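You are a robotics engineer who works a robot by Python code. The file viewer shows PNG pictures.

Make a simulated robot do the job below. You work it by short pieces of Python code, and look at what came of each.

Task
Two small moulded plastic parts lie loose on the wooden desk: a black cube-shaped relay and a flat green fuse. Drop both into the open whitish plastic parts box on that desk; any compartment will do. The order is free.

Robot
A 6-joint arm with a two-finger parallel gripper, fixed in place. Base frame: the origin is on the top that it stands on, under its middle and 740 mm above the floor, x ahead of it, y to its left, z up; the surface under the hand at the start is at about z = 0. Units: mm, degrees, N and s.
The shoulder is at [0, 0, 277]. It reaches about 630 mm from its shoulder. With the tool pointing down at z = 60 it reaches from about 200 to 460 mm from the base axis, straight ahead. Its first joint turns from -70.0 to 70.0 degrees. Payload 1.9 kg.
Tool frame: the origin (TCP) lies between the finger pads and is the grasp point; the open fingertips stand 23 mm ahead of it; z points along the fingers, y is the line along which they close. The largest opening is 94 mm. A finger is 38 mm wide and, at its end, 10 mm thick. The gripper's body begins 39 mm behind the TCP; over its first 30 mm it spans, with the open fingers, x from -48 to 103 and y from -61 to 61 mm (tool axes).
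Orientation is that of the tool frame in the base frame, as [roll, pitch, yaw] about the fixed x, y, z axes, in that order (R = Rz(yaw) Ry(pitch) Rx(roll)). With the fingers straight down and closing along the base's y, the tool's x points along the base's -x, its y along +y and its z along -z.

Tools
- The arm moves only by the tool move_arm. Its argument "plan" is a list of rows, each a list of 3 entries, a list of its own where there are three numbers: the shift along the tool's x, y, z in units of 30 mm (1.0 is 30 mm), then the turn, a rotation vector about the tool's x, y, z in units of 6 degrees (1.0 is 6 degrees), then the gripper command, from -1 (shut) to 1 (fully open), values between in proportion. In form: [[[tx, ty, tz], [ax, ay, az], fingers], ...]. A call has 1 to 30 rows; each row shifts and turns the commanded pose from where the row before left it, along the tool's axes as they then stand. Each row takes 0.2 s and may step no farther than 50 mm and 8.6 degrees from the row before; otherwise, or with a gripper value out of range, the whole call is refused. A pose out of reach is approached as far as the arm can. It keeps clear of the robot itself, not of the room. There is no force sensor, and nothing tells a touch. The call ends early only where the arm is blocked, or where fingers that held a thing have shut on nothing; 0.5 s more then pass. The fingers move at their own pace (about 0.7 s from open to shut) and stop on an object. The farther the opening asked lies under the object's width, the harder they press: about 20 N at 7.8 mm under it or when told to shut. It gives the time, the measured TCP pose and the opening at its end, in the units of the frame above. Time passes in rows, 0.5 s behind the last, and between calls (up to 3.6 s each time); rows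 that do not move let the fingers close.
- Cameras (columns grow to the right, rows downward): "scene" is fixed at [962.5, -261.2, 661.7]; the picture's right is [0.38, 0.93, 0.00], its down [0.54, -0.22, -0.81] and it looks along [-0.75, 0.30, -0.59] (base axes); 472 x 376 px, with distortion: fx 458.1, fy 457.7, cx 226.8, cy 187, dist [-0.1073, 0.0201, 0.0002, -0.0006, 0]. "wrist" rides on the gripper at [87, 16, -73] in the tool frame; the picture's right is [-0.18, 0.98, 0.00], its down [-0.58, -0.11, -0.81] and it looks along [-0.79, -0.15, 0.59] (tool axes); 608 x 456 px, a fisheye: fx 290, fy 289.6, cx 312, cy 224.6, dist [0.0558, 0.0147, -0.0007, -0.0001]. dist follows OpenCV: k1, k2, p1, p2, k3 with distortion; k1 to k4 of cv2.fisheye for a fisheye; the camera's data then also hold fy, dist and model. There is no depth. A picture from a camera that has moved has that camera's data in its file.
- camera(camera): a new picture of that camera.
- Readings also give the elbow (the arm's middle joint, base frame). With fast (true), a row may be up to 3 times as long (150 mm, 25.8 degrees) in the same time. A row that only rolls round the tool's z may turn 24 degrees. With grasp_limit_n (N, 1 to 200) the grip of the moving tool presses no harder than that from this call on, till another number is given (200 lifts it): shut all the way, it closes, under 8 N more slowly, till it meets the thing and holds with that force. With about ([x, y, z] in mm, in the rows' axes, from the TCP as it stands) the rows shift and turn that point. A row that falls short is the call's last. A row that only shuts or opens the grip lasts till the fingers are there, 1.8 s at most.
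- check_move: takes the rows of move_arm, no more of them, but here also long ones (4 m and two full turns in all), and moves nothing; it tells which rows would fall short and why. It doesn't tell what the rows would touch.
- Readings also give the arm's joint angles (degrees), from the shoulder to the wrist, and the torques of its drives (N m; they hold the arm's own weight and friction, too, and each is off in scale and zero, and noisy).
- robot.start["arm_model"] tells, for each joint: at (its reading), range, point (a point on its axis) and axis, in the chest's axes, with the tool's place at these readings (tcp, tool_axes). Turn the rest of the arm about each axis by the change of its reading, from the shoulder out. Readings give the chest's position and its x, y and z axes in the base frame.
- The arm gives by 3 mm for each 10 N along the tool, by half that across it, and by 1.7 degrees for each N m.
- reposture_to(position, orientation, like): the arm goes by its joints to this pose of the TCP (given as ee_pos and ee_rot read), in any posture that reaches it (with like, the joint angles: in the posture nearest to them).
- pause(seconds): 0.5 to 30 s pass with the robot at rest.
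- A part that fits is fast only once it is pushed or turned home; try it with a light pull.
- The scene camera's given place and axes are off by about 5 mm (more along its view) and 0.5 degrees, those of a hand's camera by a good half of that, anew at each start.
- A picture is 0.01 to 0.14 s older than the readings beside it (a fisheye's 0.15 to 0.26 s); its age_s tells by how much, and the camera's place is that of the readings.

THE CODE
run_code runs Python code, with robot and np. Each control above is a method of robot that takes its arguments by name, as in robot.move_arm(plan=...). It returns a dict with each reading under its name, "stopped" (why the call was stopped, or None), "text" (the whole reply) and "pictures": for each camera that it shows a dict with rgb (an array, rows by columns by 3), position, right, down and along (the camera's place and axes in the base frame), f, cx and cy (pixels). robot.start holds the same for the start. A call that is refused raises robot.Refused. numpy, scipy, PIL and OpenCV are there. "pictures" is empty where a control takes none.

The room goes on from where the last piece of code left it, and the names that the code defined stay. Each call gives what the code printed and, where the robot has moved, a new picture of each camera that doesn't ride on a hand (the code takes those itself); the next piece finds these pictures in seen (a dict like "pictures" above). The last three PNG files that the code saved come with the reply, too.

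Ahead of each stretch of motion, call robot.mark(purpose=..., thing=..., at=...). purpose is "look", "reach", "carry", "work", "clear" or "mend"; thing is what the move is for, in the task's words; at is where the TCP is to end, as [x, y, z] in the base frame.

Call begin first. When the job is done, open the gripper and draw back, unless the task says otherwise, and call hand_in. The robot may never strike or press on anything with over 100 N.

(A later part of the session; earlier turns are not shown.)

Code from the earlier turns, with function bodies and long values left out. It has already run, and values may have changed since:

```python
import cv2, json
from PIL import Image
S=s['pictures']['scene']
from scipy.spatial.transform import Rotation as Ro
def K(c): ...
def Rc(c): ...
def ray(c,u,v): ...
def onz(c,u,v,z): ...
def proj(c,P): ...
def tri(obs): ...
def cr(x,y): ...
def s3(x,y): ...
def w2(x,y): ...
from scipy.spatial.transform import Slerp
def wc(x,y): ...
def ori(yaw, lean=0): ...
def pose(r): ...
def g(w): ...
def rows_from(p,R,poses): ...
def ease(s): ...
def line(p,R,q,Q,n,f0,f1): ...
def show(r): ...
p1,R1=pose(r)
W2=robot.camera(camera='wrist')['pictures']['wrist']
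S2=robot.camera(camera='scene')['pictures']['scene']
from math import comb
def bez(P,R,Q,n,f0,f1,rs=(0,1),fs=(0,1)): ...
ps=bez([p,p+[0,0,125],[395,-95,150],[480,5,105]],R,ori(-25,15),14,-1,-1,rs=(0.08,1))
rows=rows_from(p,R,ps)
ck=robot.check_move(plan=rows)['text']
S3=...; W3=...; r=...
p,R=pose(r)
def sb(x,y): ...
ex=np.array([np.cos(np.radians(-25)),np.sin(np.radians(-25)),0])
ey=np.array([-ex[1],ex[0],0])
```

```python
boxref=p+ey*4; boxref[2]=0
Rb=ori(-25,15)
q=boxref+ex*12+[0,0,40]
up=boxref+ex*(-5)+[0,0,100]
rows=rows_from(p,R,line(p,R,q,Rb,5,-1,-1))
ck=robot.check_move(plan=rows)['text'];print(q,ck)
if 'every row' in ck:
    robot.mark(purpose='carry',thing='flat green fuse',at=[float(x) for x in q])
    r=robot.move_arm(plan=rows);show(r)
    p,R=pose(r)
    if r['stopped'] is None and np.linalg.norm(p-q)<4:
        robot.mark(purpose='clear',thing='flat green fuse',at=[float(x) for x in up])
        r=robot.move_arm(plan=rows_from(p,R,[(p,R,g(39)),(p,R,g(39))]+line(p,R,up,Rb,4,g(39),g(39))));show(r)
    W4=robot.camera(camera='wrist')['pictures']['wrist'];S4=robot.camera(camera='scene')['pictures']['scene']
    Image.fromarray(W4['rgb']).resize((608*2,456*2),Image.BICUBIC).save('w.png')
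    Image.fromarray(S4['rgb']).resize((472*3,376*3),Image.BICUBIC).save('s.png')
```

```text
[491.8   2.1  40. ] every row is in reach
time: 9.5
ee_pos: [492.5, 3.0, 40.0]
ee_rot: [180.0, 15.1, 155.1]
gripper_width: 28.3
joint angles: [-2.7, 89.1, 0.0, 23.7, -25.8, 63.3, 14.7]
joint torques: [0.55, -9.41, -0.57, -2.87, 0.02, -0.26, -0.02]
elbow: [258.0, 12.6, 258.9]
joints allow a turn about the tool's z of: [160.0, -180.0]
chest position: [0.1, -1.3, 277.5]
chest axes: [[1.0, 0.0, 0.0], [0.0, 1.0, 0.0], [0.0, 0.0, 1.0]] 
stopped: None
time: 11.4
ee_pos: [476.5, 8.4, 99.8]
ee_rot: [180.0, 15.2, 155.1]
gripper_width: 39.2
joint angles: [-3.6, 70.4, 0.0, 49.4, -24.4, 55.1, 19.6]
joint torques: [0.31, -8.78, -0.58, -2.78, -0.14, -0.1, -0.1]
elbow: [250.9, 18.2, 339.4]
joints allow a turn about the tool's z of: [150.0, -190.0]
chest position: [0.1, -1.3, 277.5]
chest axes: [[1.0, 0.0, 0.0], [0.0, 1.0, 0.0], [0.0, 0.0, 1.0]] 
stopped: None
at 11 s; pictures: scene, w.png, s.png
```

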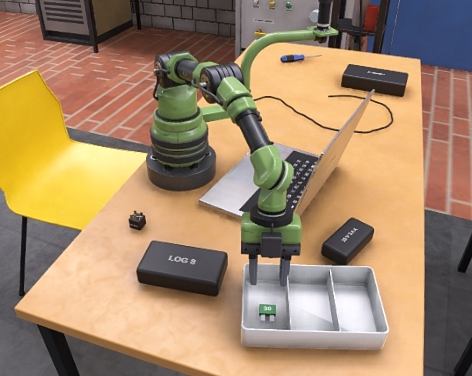

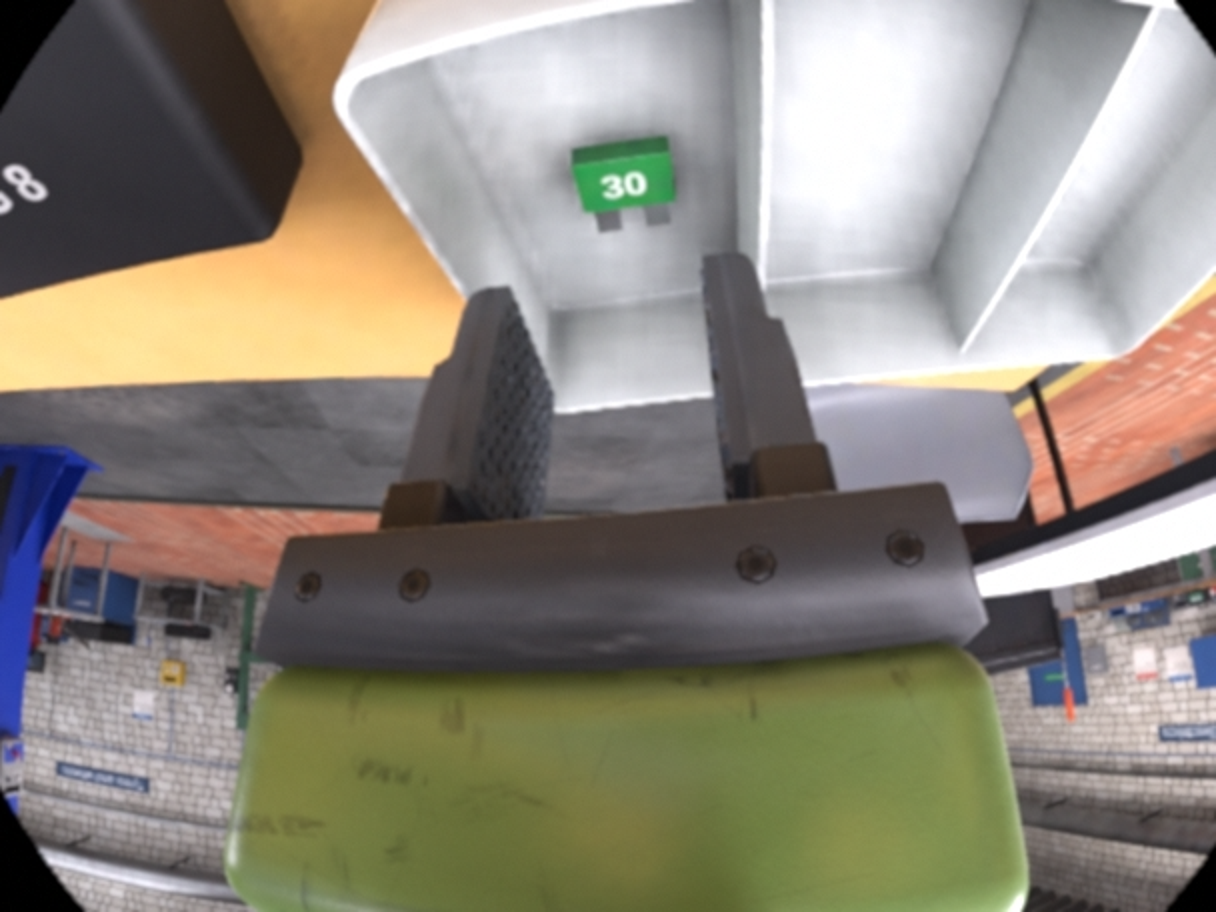

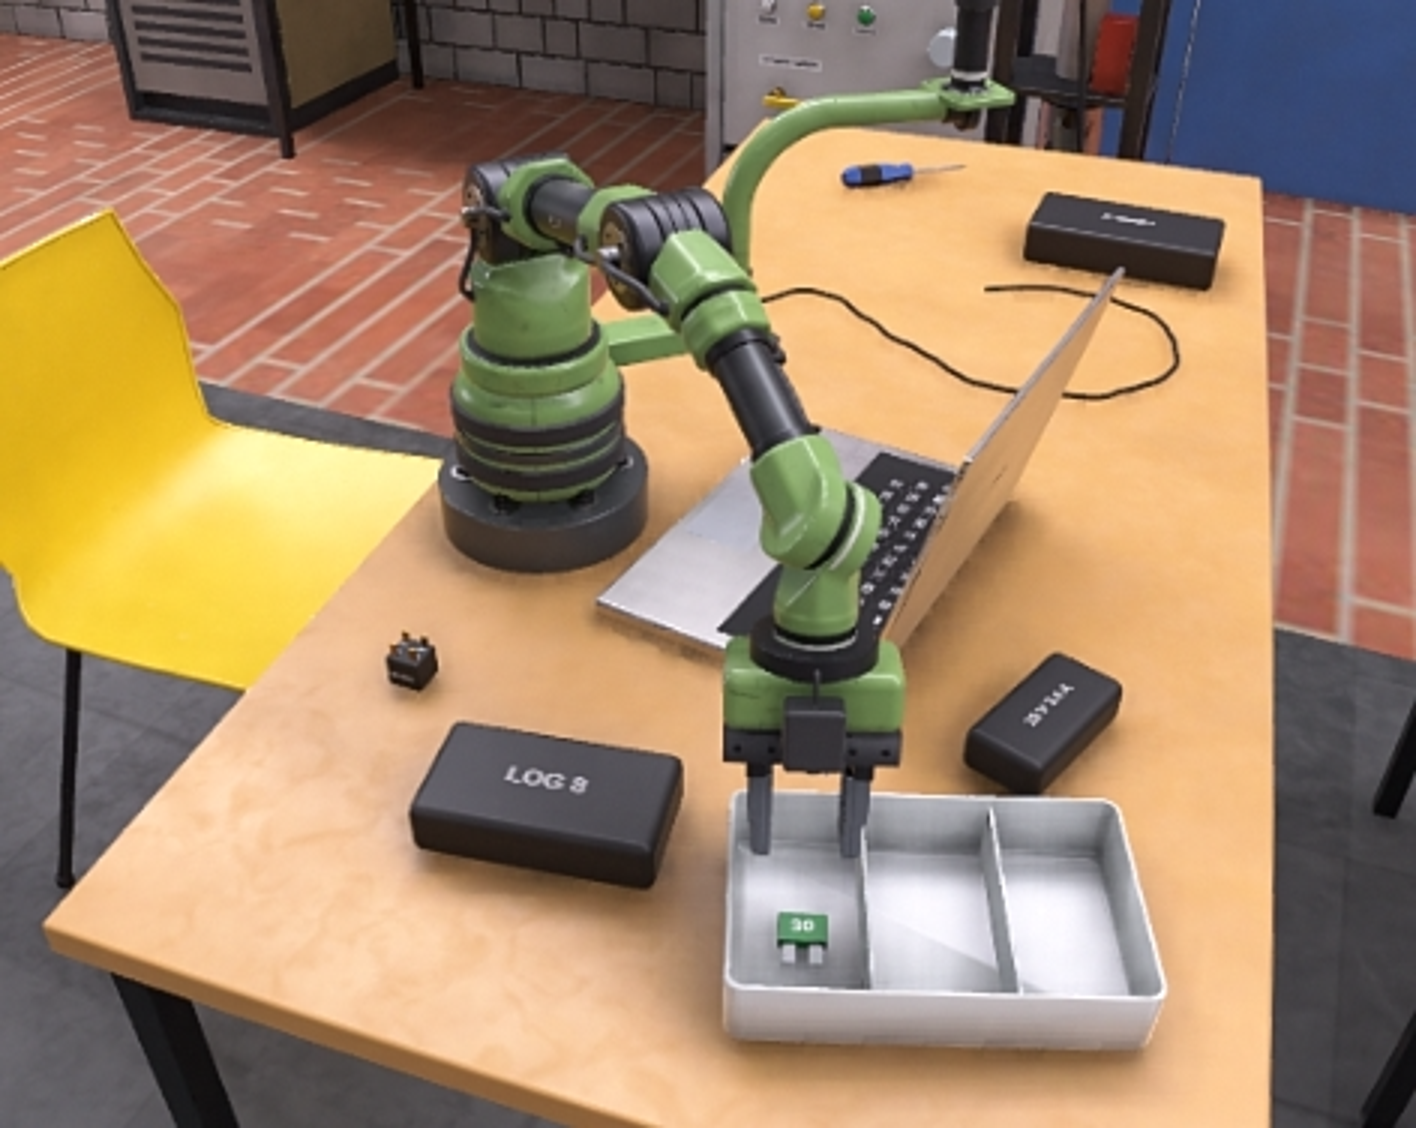

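```python
p,R=pose(r)
def gray(c,y0,y1,x0,x1): return cv2.cvtColor(c['rgb'][y0:y1,x0:x1],cv2.COLOR_RGB2GRAY).astype(np.float32)
def shift(a,b,box):
    M=np.eye(2,3,dtype=np.float32)
    return np.round(cv2.findTransformECC(gray(a,*box),gray(b,*box),M,cv2.MOTION_TRANSLATION)[1][:,2],2).tolist()
print('box right',shift(S,S4,(275,355,320,395)),'box left',shift(S,S4,(322,355,232,300)),'before',shift(S,S3,(275,355,320,395)),'log',shift(S,S4,(235,300,130,230)))
def onx(c,u,v,x):
    o=R.inv().apply(c['position']-p);d=R.inv().apply(ray(c,u,v));return o+d*(x-o[0])/d[0]
for a in [(703,256),(750,258),(767,317),(782,322),(812,440),(828,445),(512,288),(470,295),(452,358),(436,367),(403,480)]: print(a,onx(W4,*w2(*a),19))
for nm,z,pts in (('left',45,[(343,110),(400,205),(463,300)]),('div',39,[(768,10),(765,150),(763,270)]),('near',45,[(450,38),(600,5)]),('fuse',10,[(572,165),(670,151),(676,200),(583,212)])):
    print(nm,[np.array([(onz(W4,*w2(*a),z)-boxref)@ex,(onz(W4,*w2(*a),z)-boxref)@ey]) for a in pts])
```

```text
box right [0.8799999952316284, 0.07000000029802322] box left [0.6600000262260437, 1.850000023841858] before [0.05000000074505806, 0.05999999865889549] log [0.1599999964237213, 0.05999999865889549]
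(703, 256) [19.  20.8 21.5]
(750, 258) [19.  29.8 18.9]
(767, 317) [19.  30.   1.2]
(782, 322) [19.  32.3 -0.5]
(812, 440) [ 19.   32.3 -25.8]
(828, 445) [ 19.   34.4 -26.9]
(512, 288) [ 19.  -18.4  20.7]
(470, 295) [ 19.  -27.9  21.1]
(452, 358) [ 19.  -27.9   2.2]
(436, 367) [ 19.  -30.9   0.4]
(403, 480) [ 19.  -31.5 -24.9]
left [array([-50.5, -46.8]), array([-21. , -48.6]), array([ 20.3, -49.6])]
div [array([-48.6,  39.5]), array([-12.,  39.]), array([35.2, 39.5])]
near [array([-58.3, -19.3]), array([-57.6,   8.6])]
fuse [array([  8.2, -12.9]), array([ 9.1, 16.5]), array([30. , 16.1]), array([ 28.8, -14.4])]
at 11 s; pictures: none, as the robot has not moved
```

```python
W5=robot.camera(camera='wrist')['pictures']['wrist'];S5=robot.camera(camera='scene')['pictures']['scene']
print(W3['position'],W4['position'],W5['position'])
def plan(c,z,o=boxref,a=(-90,110),b=(-80,80),k=3,ex=ex,ey=ey):
    A,B=np.meshgrid(np.arange(a[0],a[1],1/k),np.arange(b[0],b[1],1/k),indexing='ij')
    P=o+A[...,None]*ex+B[...,None]*ey;P[...,2]=z
    uv=proj(c,P.reshape(-1,3)).reshape(*A.shape,2).astype(np.float32)
    im=cv2.remap(c['rgb'],uv[...,0],uv[...,1],cv2.INTER_CUBIC)
    for v in(-40,0,40): im[::4,int((v-b[0])*k)]=(255,0,0)
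    im[int(-a[0]*k),::4]=(255,0,0)
    return im
Image.fromarray(np.vstack([np.hstack([plan(c,45) for c in (W3,W4,W5)]),np.hstack([plan(c,45) for c in (S,S4,S5)])])).save('plan.png')
Image.fromarray(W5['rgb']).resize((608*2,456*2),Image.BICUBIC).save('w.png')
```

```text
[394.1  63.2 153.2] [390.3  67.9 148.9] [390.3  67.9 148.9]
at 11 s; pictures: plan.png, w.png
```

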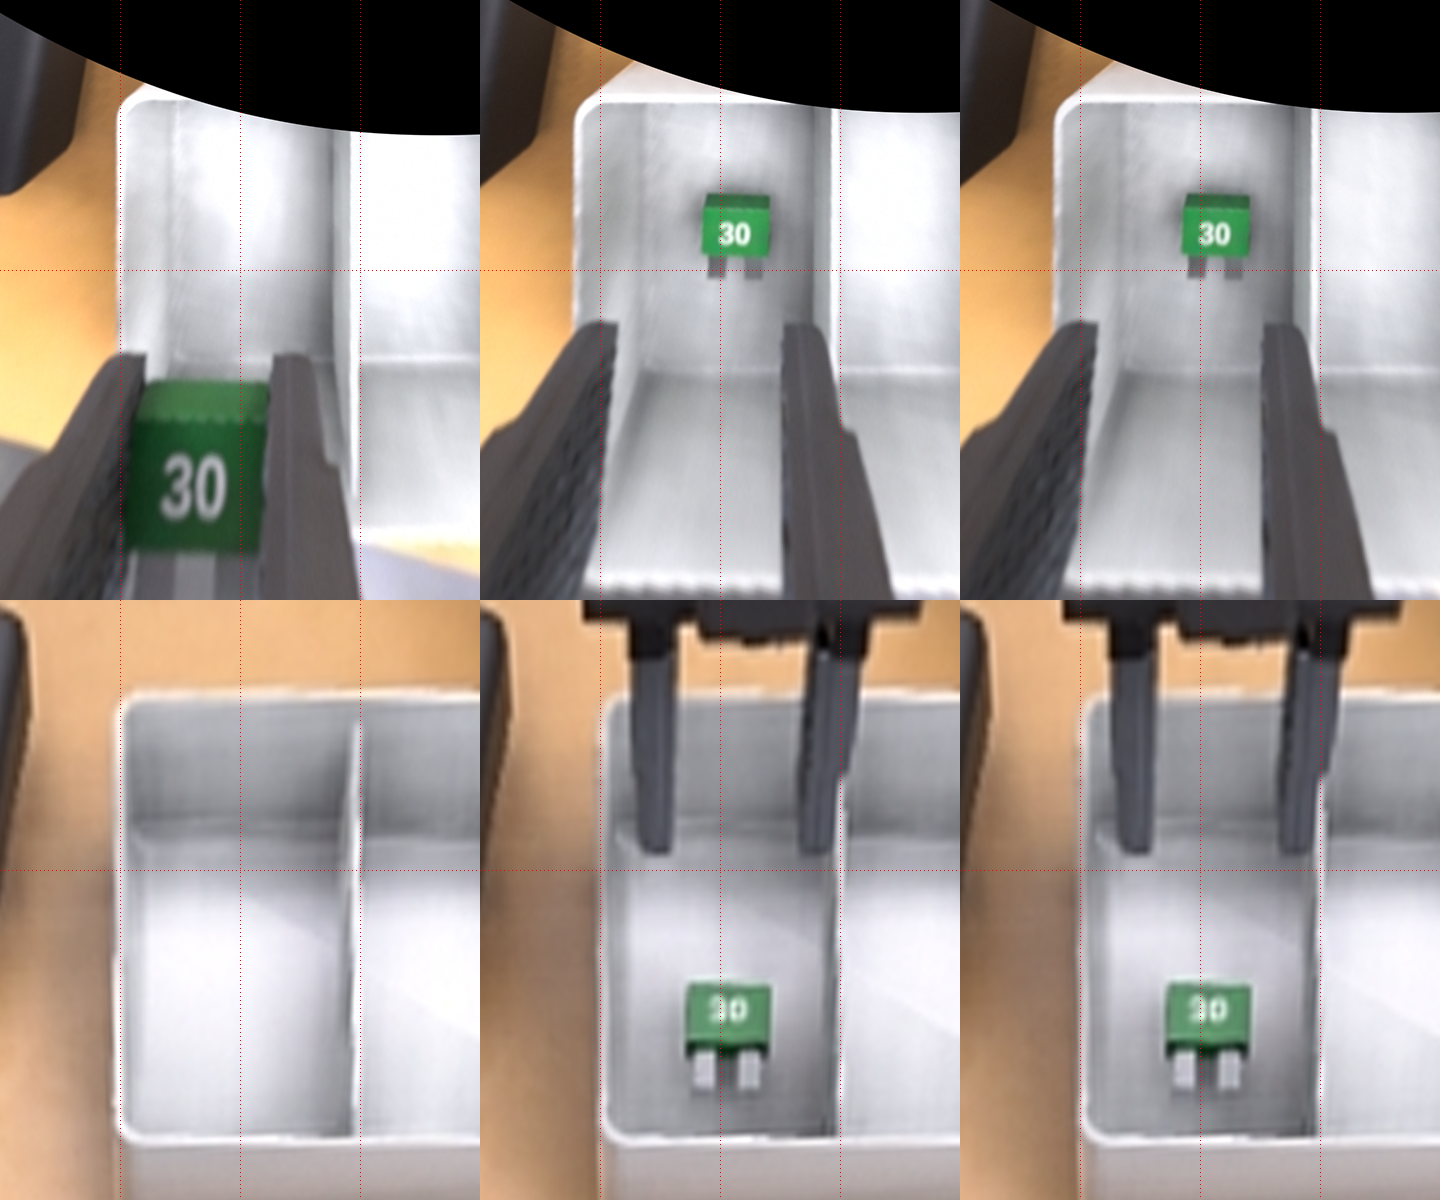

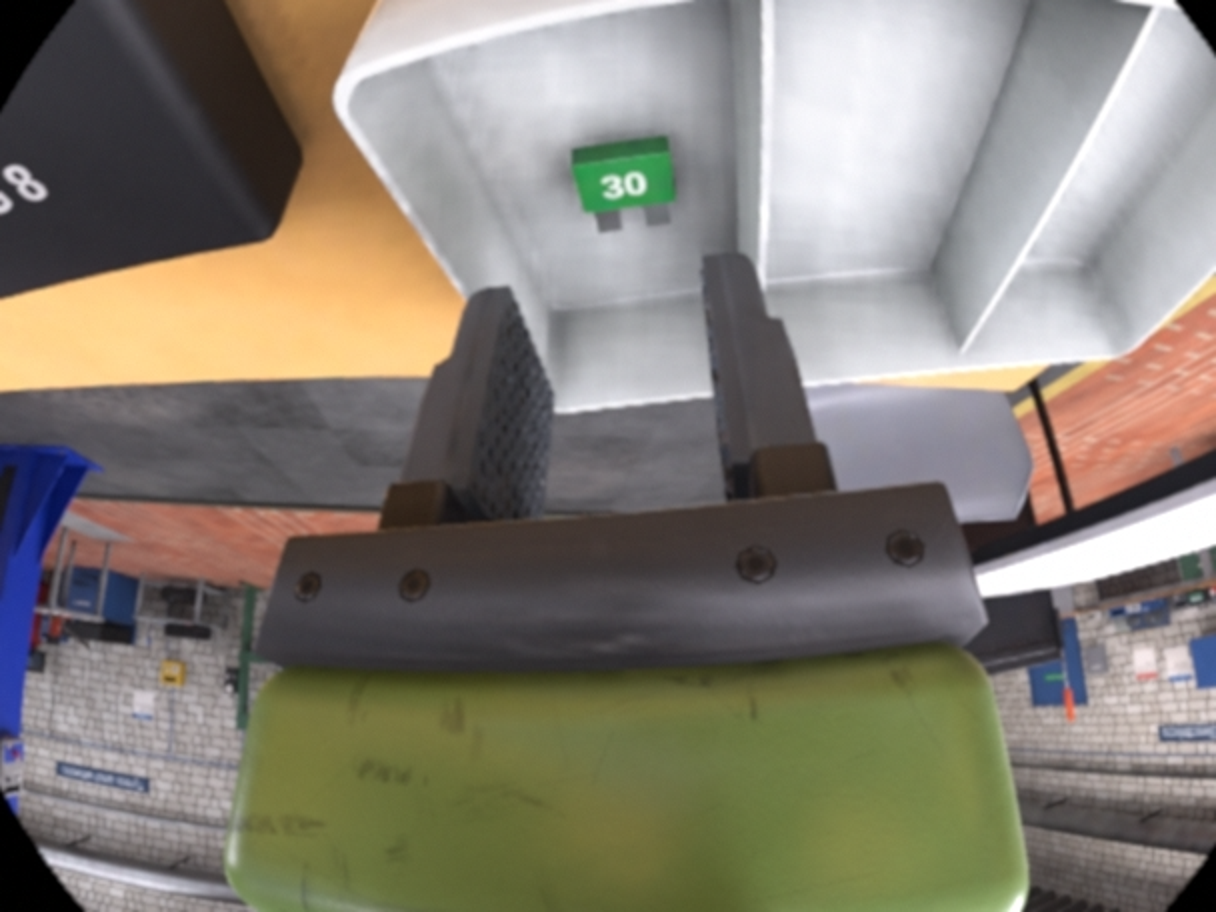

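```python
def ease(s): return 0.3*s*s*(3-2*s)+0.7*s**3*(10-15*s+6*s*s)
p,R=pose(r)
ps=bez([p,[390,-55,135],[200,-145,155],[173,-157,88]],R,ori(-45),15,g(39),g(60),rs=(0,0.9),fs=(0.1,0.6))
rows=rows_from(p,R,ps)
print(max(np.linalg.norm(x[0])*30 for x in rows))
ck=robot.check_move(plan=rows)['text'];print(ck)
if 'every row' in ck:
    robot.mark(purpose='reach',thing='black cube-shaped relay',at=[173,-157,29])
    r=robot.move_arm(plan=rows);show(r)
    W6=robot.camera(camera='wrist')['pictures']['wrist'];S6=robot.camera(camera='scene')['pictures']['scene']
    Image.fromarray(W6['rgb']).resize((608*2,456*2),Image.BICUBIC).save('w.png')
    Image.fromarray(S6['rgb'][100:260,60:220]).resize((960,960),Image.BICUBIC).save('sc.png')
```

```text
42.523200912514355
every row is in reach
time: 14.8
ee_pos: [173.1, -155.2, 88.2]
ee_rot: [180.0, -0.1, 134.9]
gripper_width: 60.7
joint angles: [42.0, 41.4, 0.0, 133.0, -1.4, 6.6, 1.2]
joint torques: [0.83, -4.35, -0.62, -0.73, -0.07, -0.05, -0.01]
elbow: [141.5, -125.2, 454.5]
joints allow a turn about the tool's z of: [170.0, -180.0]
chest position: [0.1, -1.3, 277.5]
chest axes: [[1.0, 0.0, 0.0], [0.0, 1.0, 0.0], [0.0, 0.0, 1.0]] 
stopped: None
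at 15 s; pictures: scene, w.png, sc.png
```

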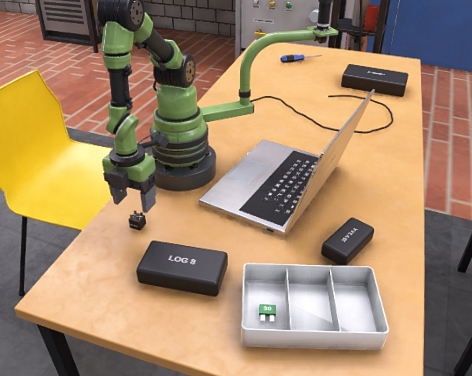

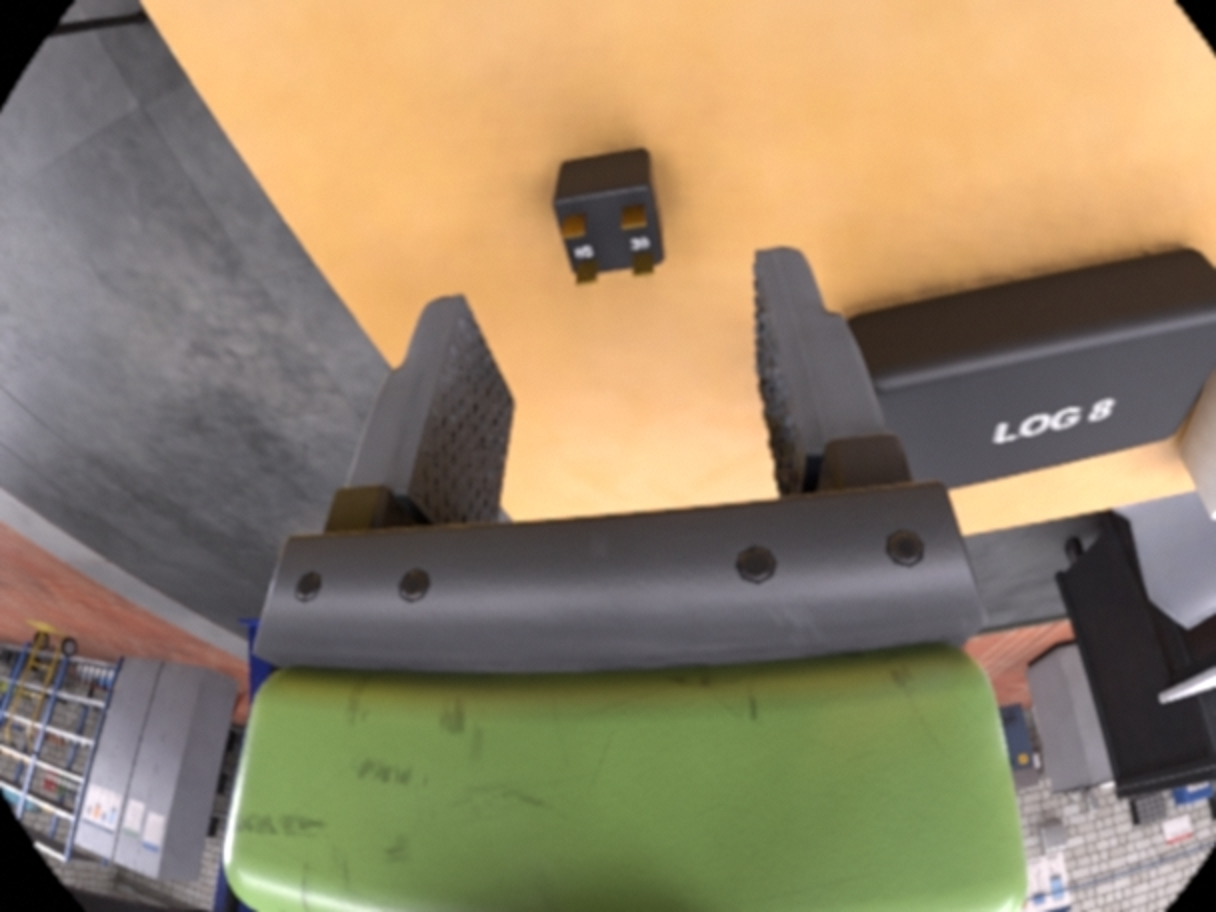

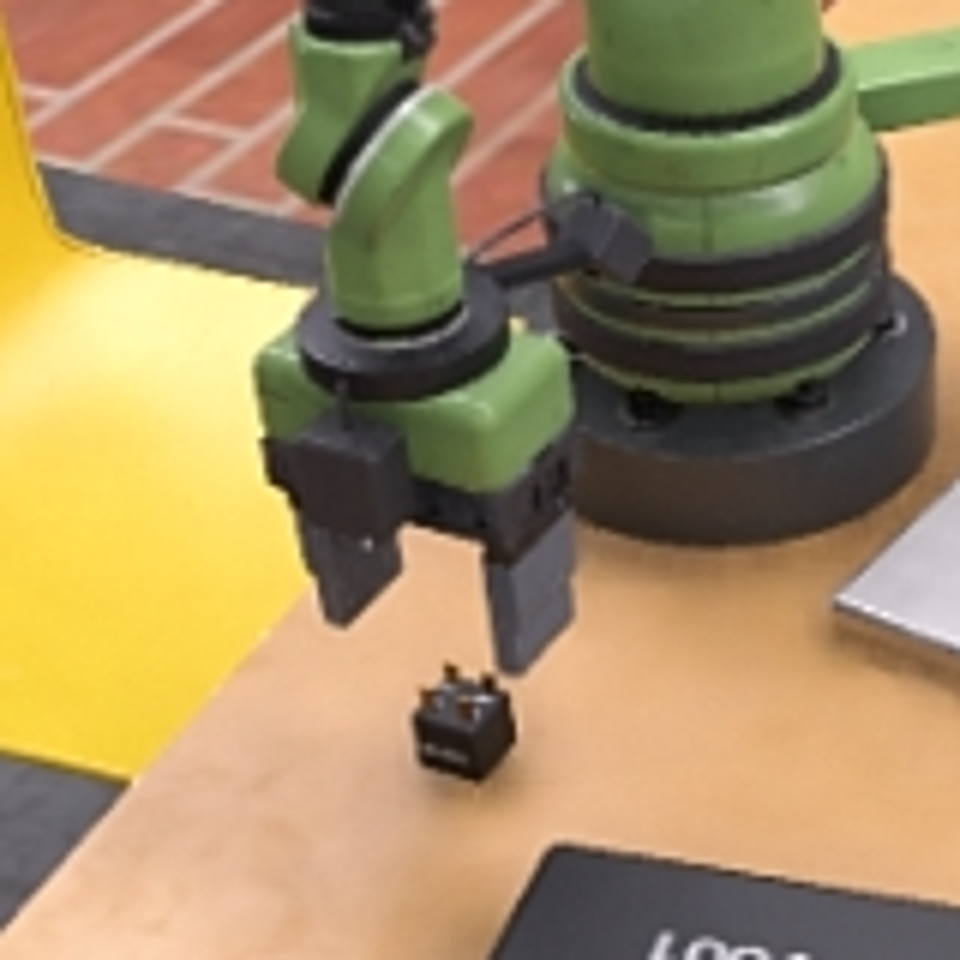

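```python
p,R=pose(r)
top=np.array([onz(W6,*w2(a,b+4),25) for a,b in [(553,201),(652,185),(665,261),(573,274)]])
bot=np.array([onz(W6,*w2(a,b+4),0) for a,b in [(560,162),(649,147)]])
print(top,top.mean(0),bot)
for d in (top[1]-top[0],top[2]-top[3],bot[1]-bot[0],top[2]-top[1],top[3]-top[0]): print(np.linalg.norm(d),np.degrees(np.arctan2(d[1],d[0])))
```

```text
[[ 150.8 -156.7   25. ]
 [ 169.5 -138.4   25. ]
 [ 186.8 -155.9   25. ]
 [ 167.6 -174.6   25. ]] [ 168.7 -156.4   25. ] [[ 151.  -157.5    0. ]
 [ 169.9 -138.9    0. ]]
26.13012610883119 44.25285951351266
26.748502000986726 44.14986132131941
26.508904866137648 44.38349062921283
24.637611231026685 -45.30945409700143
24.592569503141835 -46.74929956825749
at 15 s; pictures: none, as the robot has not moved
```

```python
q=np.array([169.5,-157,29.5])
ps=line(p,R,q,ori(-45.5),5,g(60),g(60)); ps.append((ps[-1][0],ps[-1][1],-1))
rows=rows_from(p,R,ps)
ck=robot.check_move(plan=rows)['text'];print(ck)
if 'every row' in ck:
    robot.mark(purpose='reach',thing='black cube-shaped relay',at=q.tolist())
    r=robot.move_arm(plan=rows);show(r)
    W7=robot.camera(camera='wrist')['pictures']['wrist'];S7=robot.camera(camera='scene')['pictures']['scene']
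    Image.fromarray(W7['rgb']).resize((608*2,456*2),Image.BICUBIC).save('w.png')
    Image.fromarray(S7['rgb'][100:260,60:220]).resize((960,960),Image.BICUBIC).save('sc.png')
```

```text
every row is in reach
time: 16.9
ee_pos: [169.1, -157.5, 29.8]
ee_rot: [179.9, 0.0, 134.4]
gripper_width: 27.4
joint angles: [42.9, 56.0, 0.0, 129.8, 1.7, -6.6, 4.3]
joint torques: [0.48, -5.17, -0.6, -0.12, -0.01, 0.11, -0.04]
elbow: [162.4, -157.5, 401.8]
joints allow a turn about the tool's z of: [170.0, -180.0]
chest position: [0.1, -1.3, 277.5]
chest axes: [[1.0, 0.0, 0.0], [0.0, 1.0, 0.0], [0.0, 0.0, 1.0]] 
stopped: None
at 17 s; pictures: scene, w.png, sc.png
```

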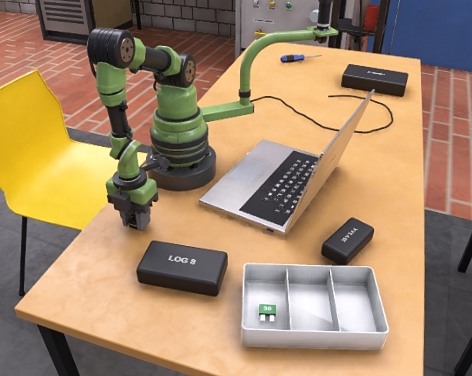

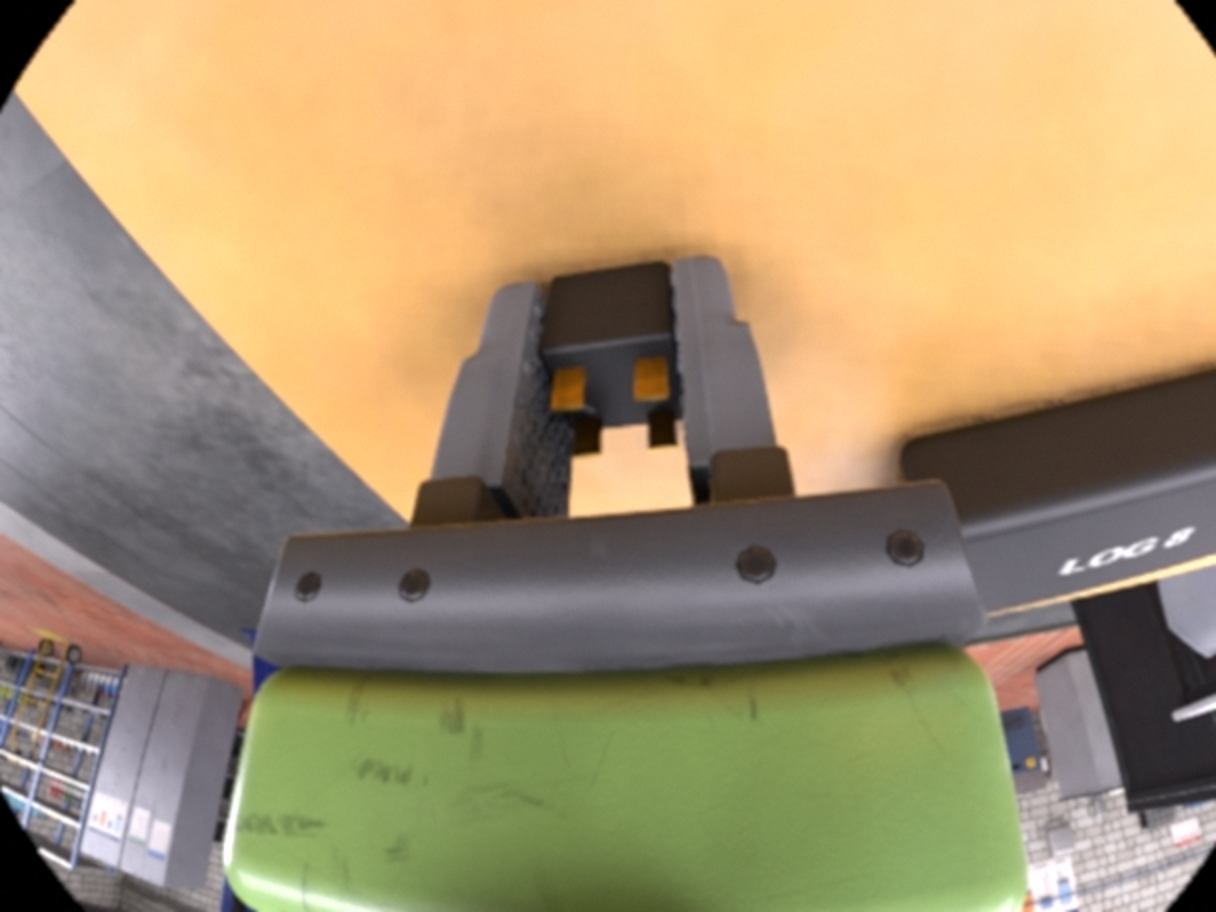

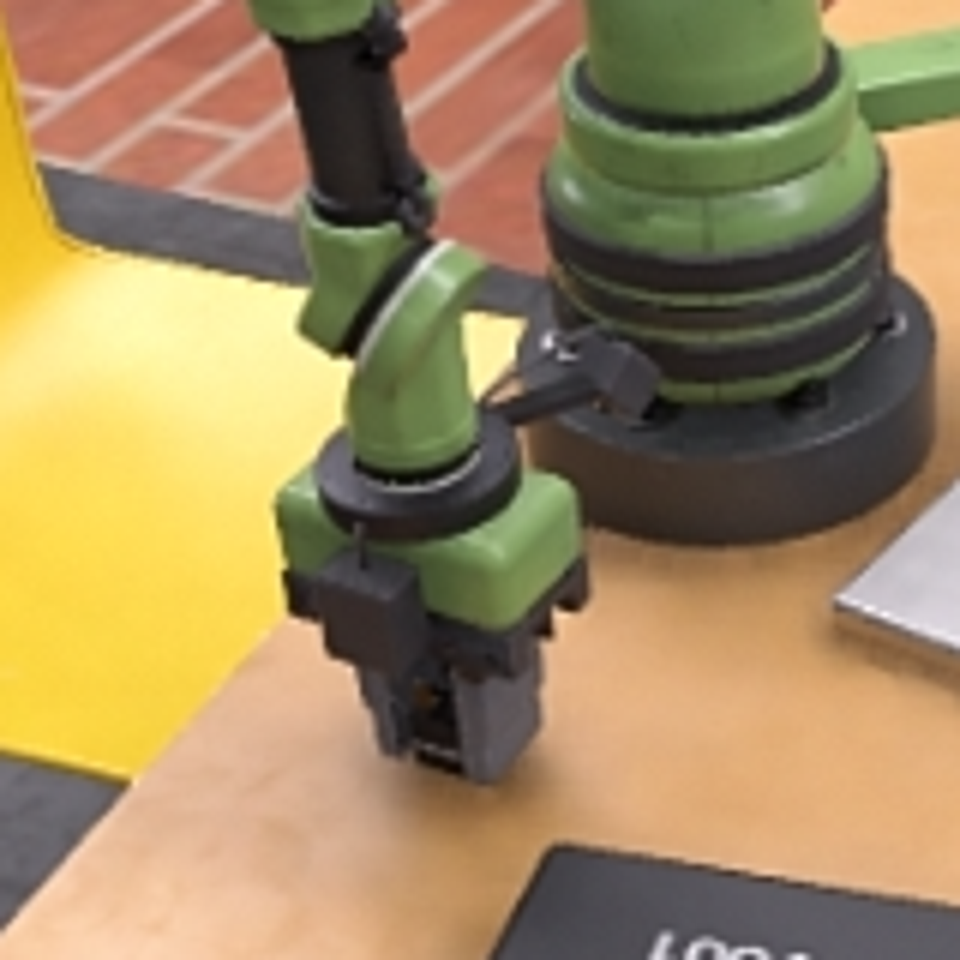

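```python
def curve(P):
    P=np.array(P,float);m=len(P)-1;t=np.linspace(0,1,300)
    return sum(comb(m,i)*(t**i*(1-t)**(m-i))[:,None]*P[i] for i in range(m+1))
def follow(C,R,Q,n,f0,f1,rs=(0,1),fs=(0,1)):
    L=np.r_[0,np.cumsum(np.linalg.norm(np.diff(C,axis=0),axis=1))];L/=L[-1]
    sl=Slerp([0,1],Ro.concatenate([R,Q]));out=[]
    for i in range(1,n+1):
        s=ease(i/n);q=np.array([np.interp(s,L,C[:,k]) for k in range(3)])
        a=np.clip((s-rs[0])/(rs[1]-rs[0]),0,1);b=np.clip((s-fs[0])/(fs[1]-fs[0]),0,1)
        out.append((q,sl(a),f0+(f1-f0)*b))
    return out
p,R=pose(r)
q=boxref-ex*21-ey*2+[0,0,45]; a=q+[0,0,45]
C=np.vstack([curve([p,p+[0,0,135],a+[0,0,75],a]),curve([a,q])[1:]])
ps=follow(C,R,ori(-25,10),20,-1,-1,rs=(0.06,0.85))
for x,_,_ in ps: print(x, round((x-boxref)@ex),round((x-boxref)@ey))
rows=rows_from(p,R,ps);print(max(np.linalg.norm(x[0])*30 for x in rows))
print(robot.check_move(plan=rows)['text'])
```

```text
[ 169.1 -157.5   31.2] -213 -281
[ 169.3 -157.4   36.3] -213 -281
[ 170.7 -156.6   46.4] -212 -279
[ 175.1 -154.    61.3] -209 -275
[ 185.1 -148.1   79.4] -202 -266
[ 202.3 -138.    97.6] -191 -249
[ 226.1 -124.   113.4] -176 -227
[ 254.9 -107.   125.8] -157 -199
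[287.1 -88.1 134.4] -135 -168
[321.1 -68.1 139.2] -113 -136
[355.3 -48.  140.2] -90 -103
[388.3 -28.6 137.3] -69 -71
[418.4 -10.9 130.2] -49 -43
[443.7   4.  118.2] -32 -19
[459.6  13.3  98.9] -22 -3
[461.   14.2  77.5] -21 -2
[461.   14.2  61.7] -21 -2
[461.   14.2  51.5] -21 -2
[461.   14.2  46.4] -21 -2
[461.   14.2  45. ] -21 -2
39.73051792085703
every row is in reach
at 17 s; pictures: scene
```

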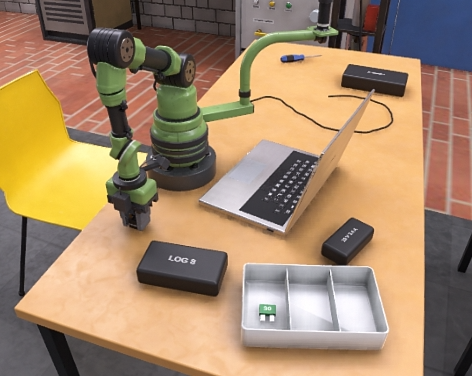

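```python
robot.mark(purpose='carry',thing='black cube-shaped relay',at=q.tolist())
r=robot.move_arm(plan=rows);show(r)
W8=robot.camera(camera='wrist')['pictures']['wrist'];S8=robot.camera(camera='scene')['pictures']['scene']
Image.fromarray(W8['rgb']).resize((608*2,456*2),Image.BICUBIC).save('w.png')
Image.fromarray(S8['rgb'][200:360,230:400]).resize((170*6,160*6),Image.BICUBIC).save('sb.png')
```

```text
time: 18.9
ee_pos: [235.4, -119.1, 118.3]
ee_rot: [179.7, 2.4, 139.8]
gripper_width: 0.0
joint angles: [26.6, 36.3, 0.0, 126.1, -5.5, 17.5, 10.2]
joint torques: [0.57, -5.37, -0.6, -1.03, 0.03, -0.04, -0.04]
elbow: [154.8, -75.9, 469.0]
joints allow a turn about the tool's z of: [160.0, -180.0]
chest position: [0.1, -1.3, 277.5]
chest axes: [[1.0, 0.0, 0.0], [0.0, 1.0, 0.0], [0.0, 0.0, 1.0]]
stopped in row 8: the held thing left the tool; the commanded pose is now the measured one 
stopped: stopped in row 8: the held thing left the tool; the commanded pose is now the measured one
at 19 s; pictures: scene, w.png, sb.png
```

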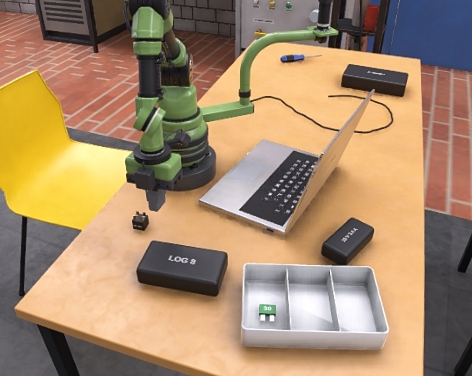

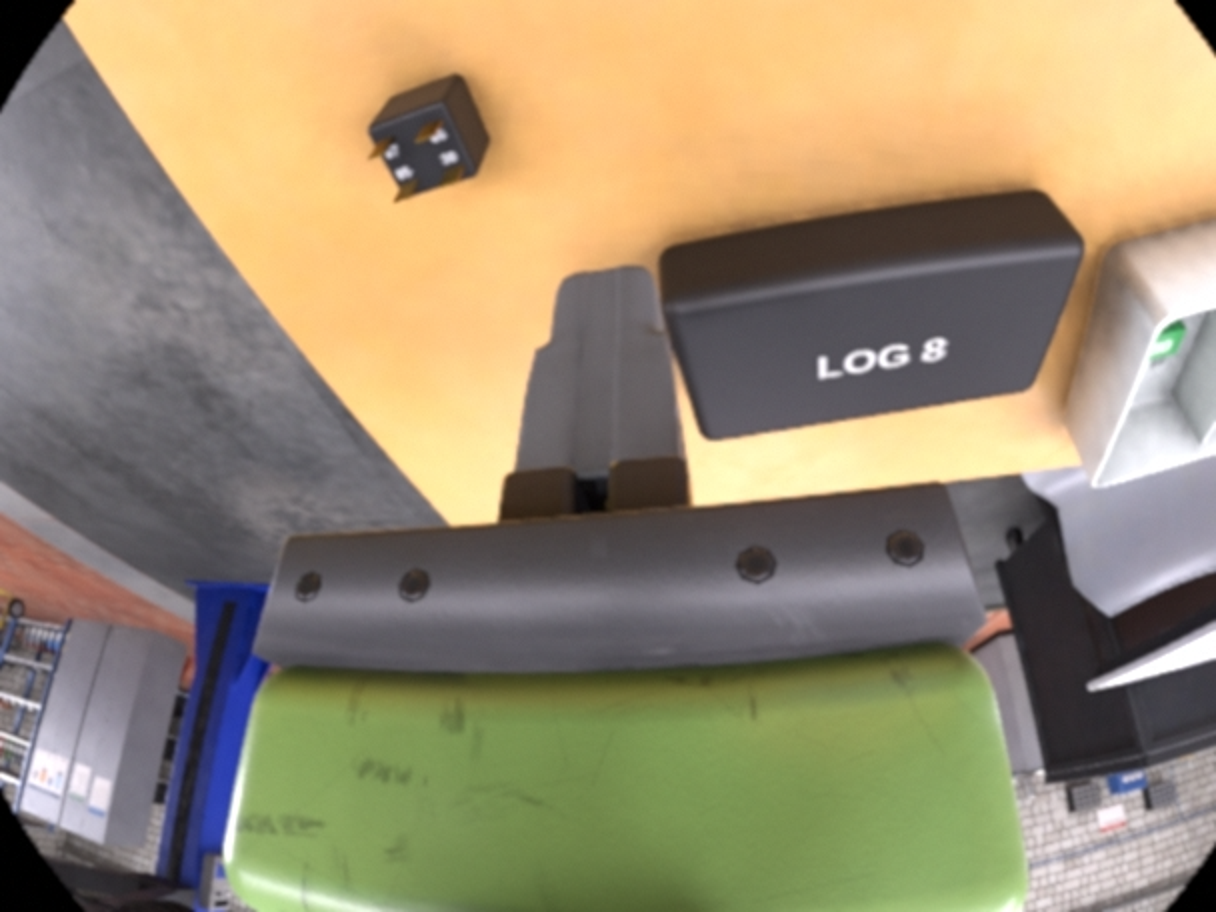

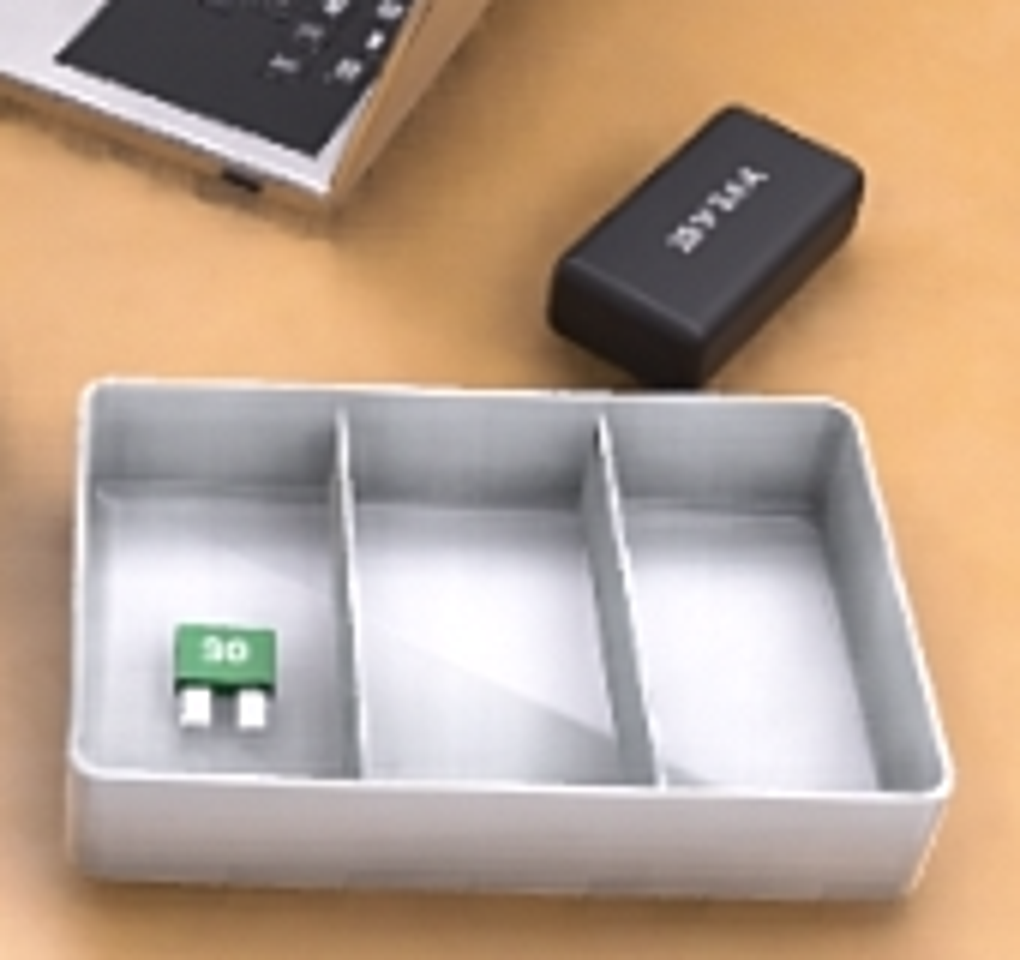

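```python
W9=robot.camera(camera='wrist')['pictures']['wrist'];S9=robot.camera(camera='scene')['pictures']['scene']
print(W8['position'],W9['position'],W9['age_s'])
Image.fromarray(W9['rgb'][25:115,170:260]).resize((900,900),Image.BICUBIC).save('wc.png')
Image.fromarray(S9['rgb'][195:285,80:170]).resize((900,900),Image.BICUBIC).save('sc.png')
```

```text
[176.7 -47.9 186.2] [176.7 -47.9 186.2] 0.225
at 19 s; pictures: wc.png, sc.png
```

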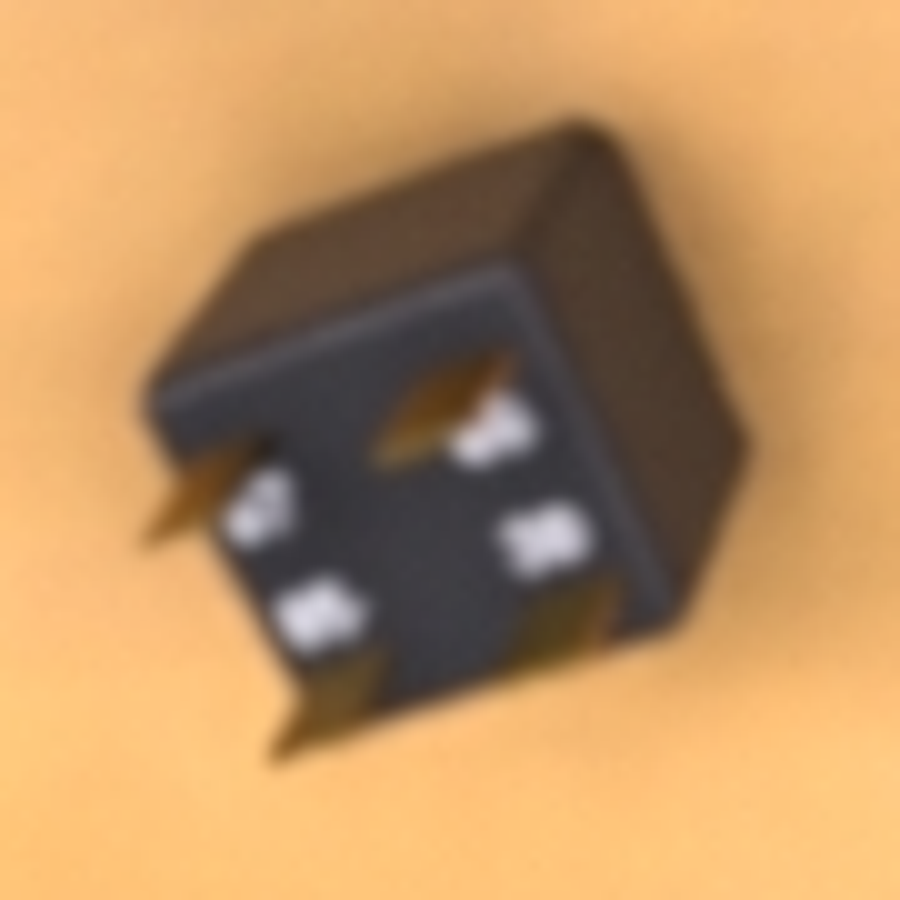

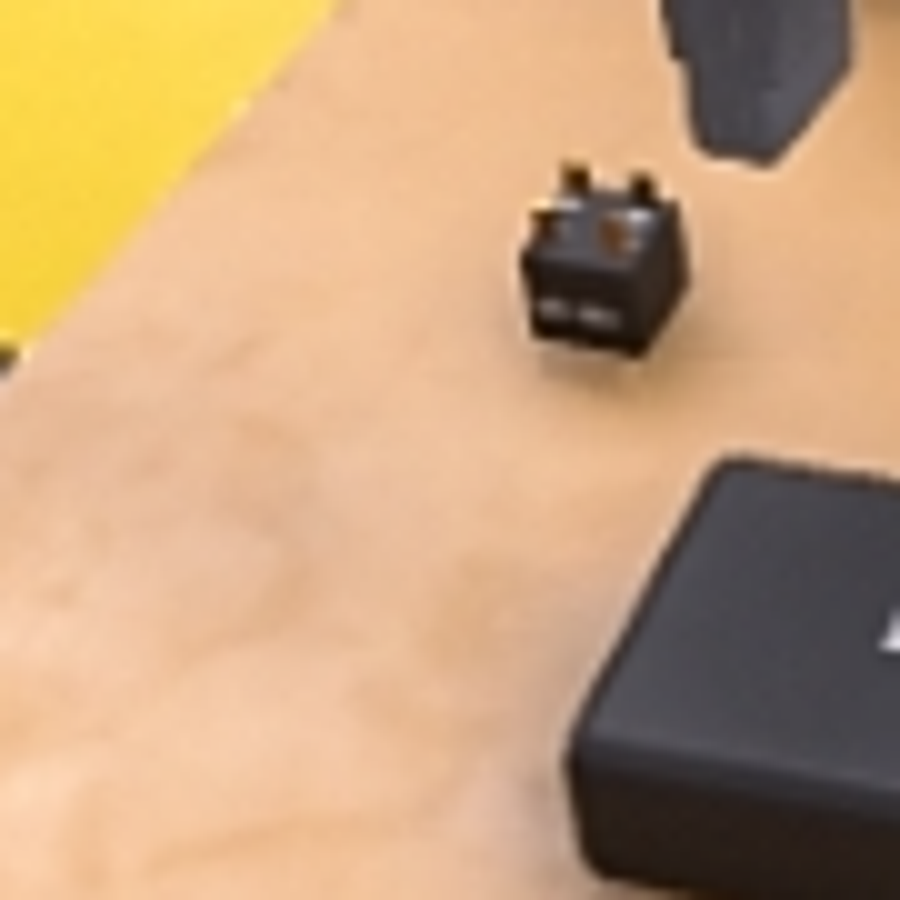

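```python
def w9(x,y): return (170+(x+.5)/10-.5,25+(y+.5)/10-.5+2)
top=np.array([onz(W9,*w9(*a),25) for a in [(135,395),(517,258),(682,630),(325,742)]])
print(top,top.mean(0))
for d in (top[1]-top[0],top[2]-top[3],top[2]-top[1],top[3]-top[0]): print(np.linalg.norm(d),np.degrees(np.arctan2(d[1],d[0])))
old=np.array([onz(S,*cr(*a),0) for a in [(500,325),(595,353),(660,285)]]);new=np.array([onz(S9,*cr(*a),0) for a in [(533,337),(640,357),(692,283)]])
print(new,new-old,(new[0]+new[2]-old[0]-old[2])/2+[169,-157,0])
```

```text
[[ 163.9 -149.8   25. ]
 [ 179.6 -129.4   25. ]
 [ 200.  -145.6   25. ]
 [ 184.6 -166.1   25. ]] [ 182.  -147.7   25. ]
25.699146860353682 52.41584014121209
25.623199938658853 52.99899305202236
26.07651484660348 -38.44505208626421
26.336236353078554 -38.268432826919415
[[ 184.1 -168.3    0. ]
 [ 199.4 -148.     0. ]
 [ 179.3 -131.2    0. ]] [[6.7 5.9 0. ]
 [5.  8.9 0. ]
 [2.  6.8 0. ]] [ 173.3 -150.6    0. ]
at 19 s; pictures: none, as the robot has not moved
```

```python
p,R=pose(r)
q2=np.array([173.7,-150.8,26.5]); a=q2+[0,0,42]
C=np.vstack([curve([p,[190,-142,116],a+[0,0,32],a]),curve([a,q2])[1:]])
ps=follow(C,R,ori(-37.7),11,-1,g(62),rs=(0,0.65))
ps=[(x,Q,-1+(g(62)+1)*min(1,(i+1)/3)) for i,(x,Q,_) in enumerate(ps)]
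rows=rows_from(p,R,ps)
ck=robot.check_move(plan=rows)['text'];print(ck)
if 'every row' in ck:
    robot.mark(purpose='mend',thing='black cube-shaped relay',at=q2.tolist())
    r=robot.move_arm(plan=rows);show(r)
    W10=robot.camera(camera='wrist')['pictures']['wrist'];S10=robot.camera(camera='scene')['pictures']['scene']
    Image.fromarray(W10['rgb']).resize((608*2,456*2),Image.BICUBIC).save('w.png')
    Image.fromarray(S10['rgb'][100:260,60:220]).resize((960,960),Image.BICUBIC).save('sc.png')
```

```text
every row is in reach
time: 21.4
ee_pos: [173.8, -148.8, 27.0]
ee_rot: [179.9, 0.2, 142.2]
gripper_width: 61.9
joint angles: [40.9, 56.9, 0.0, 129.9, 1.7, -8.1, -0.8]
joint torques: [0.6, -4.73, -0.56, -0.44, 0.07, -0.05, -0.04]
elbow: [173.0, -148.4, 397.3]
joints allow a turn about the tool's z of: [170.0, -170.0]
chest position: [0.1, -1.3, 277.5]
chest axes: [[1.0, 0.0, 0.0], [0.0, 1.0, 0.0], [0.0, 0.0, 1.0]] 
stopped: None
at 21 s; pictures: scene, w.png, sc.png
```

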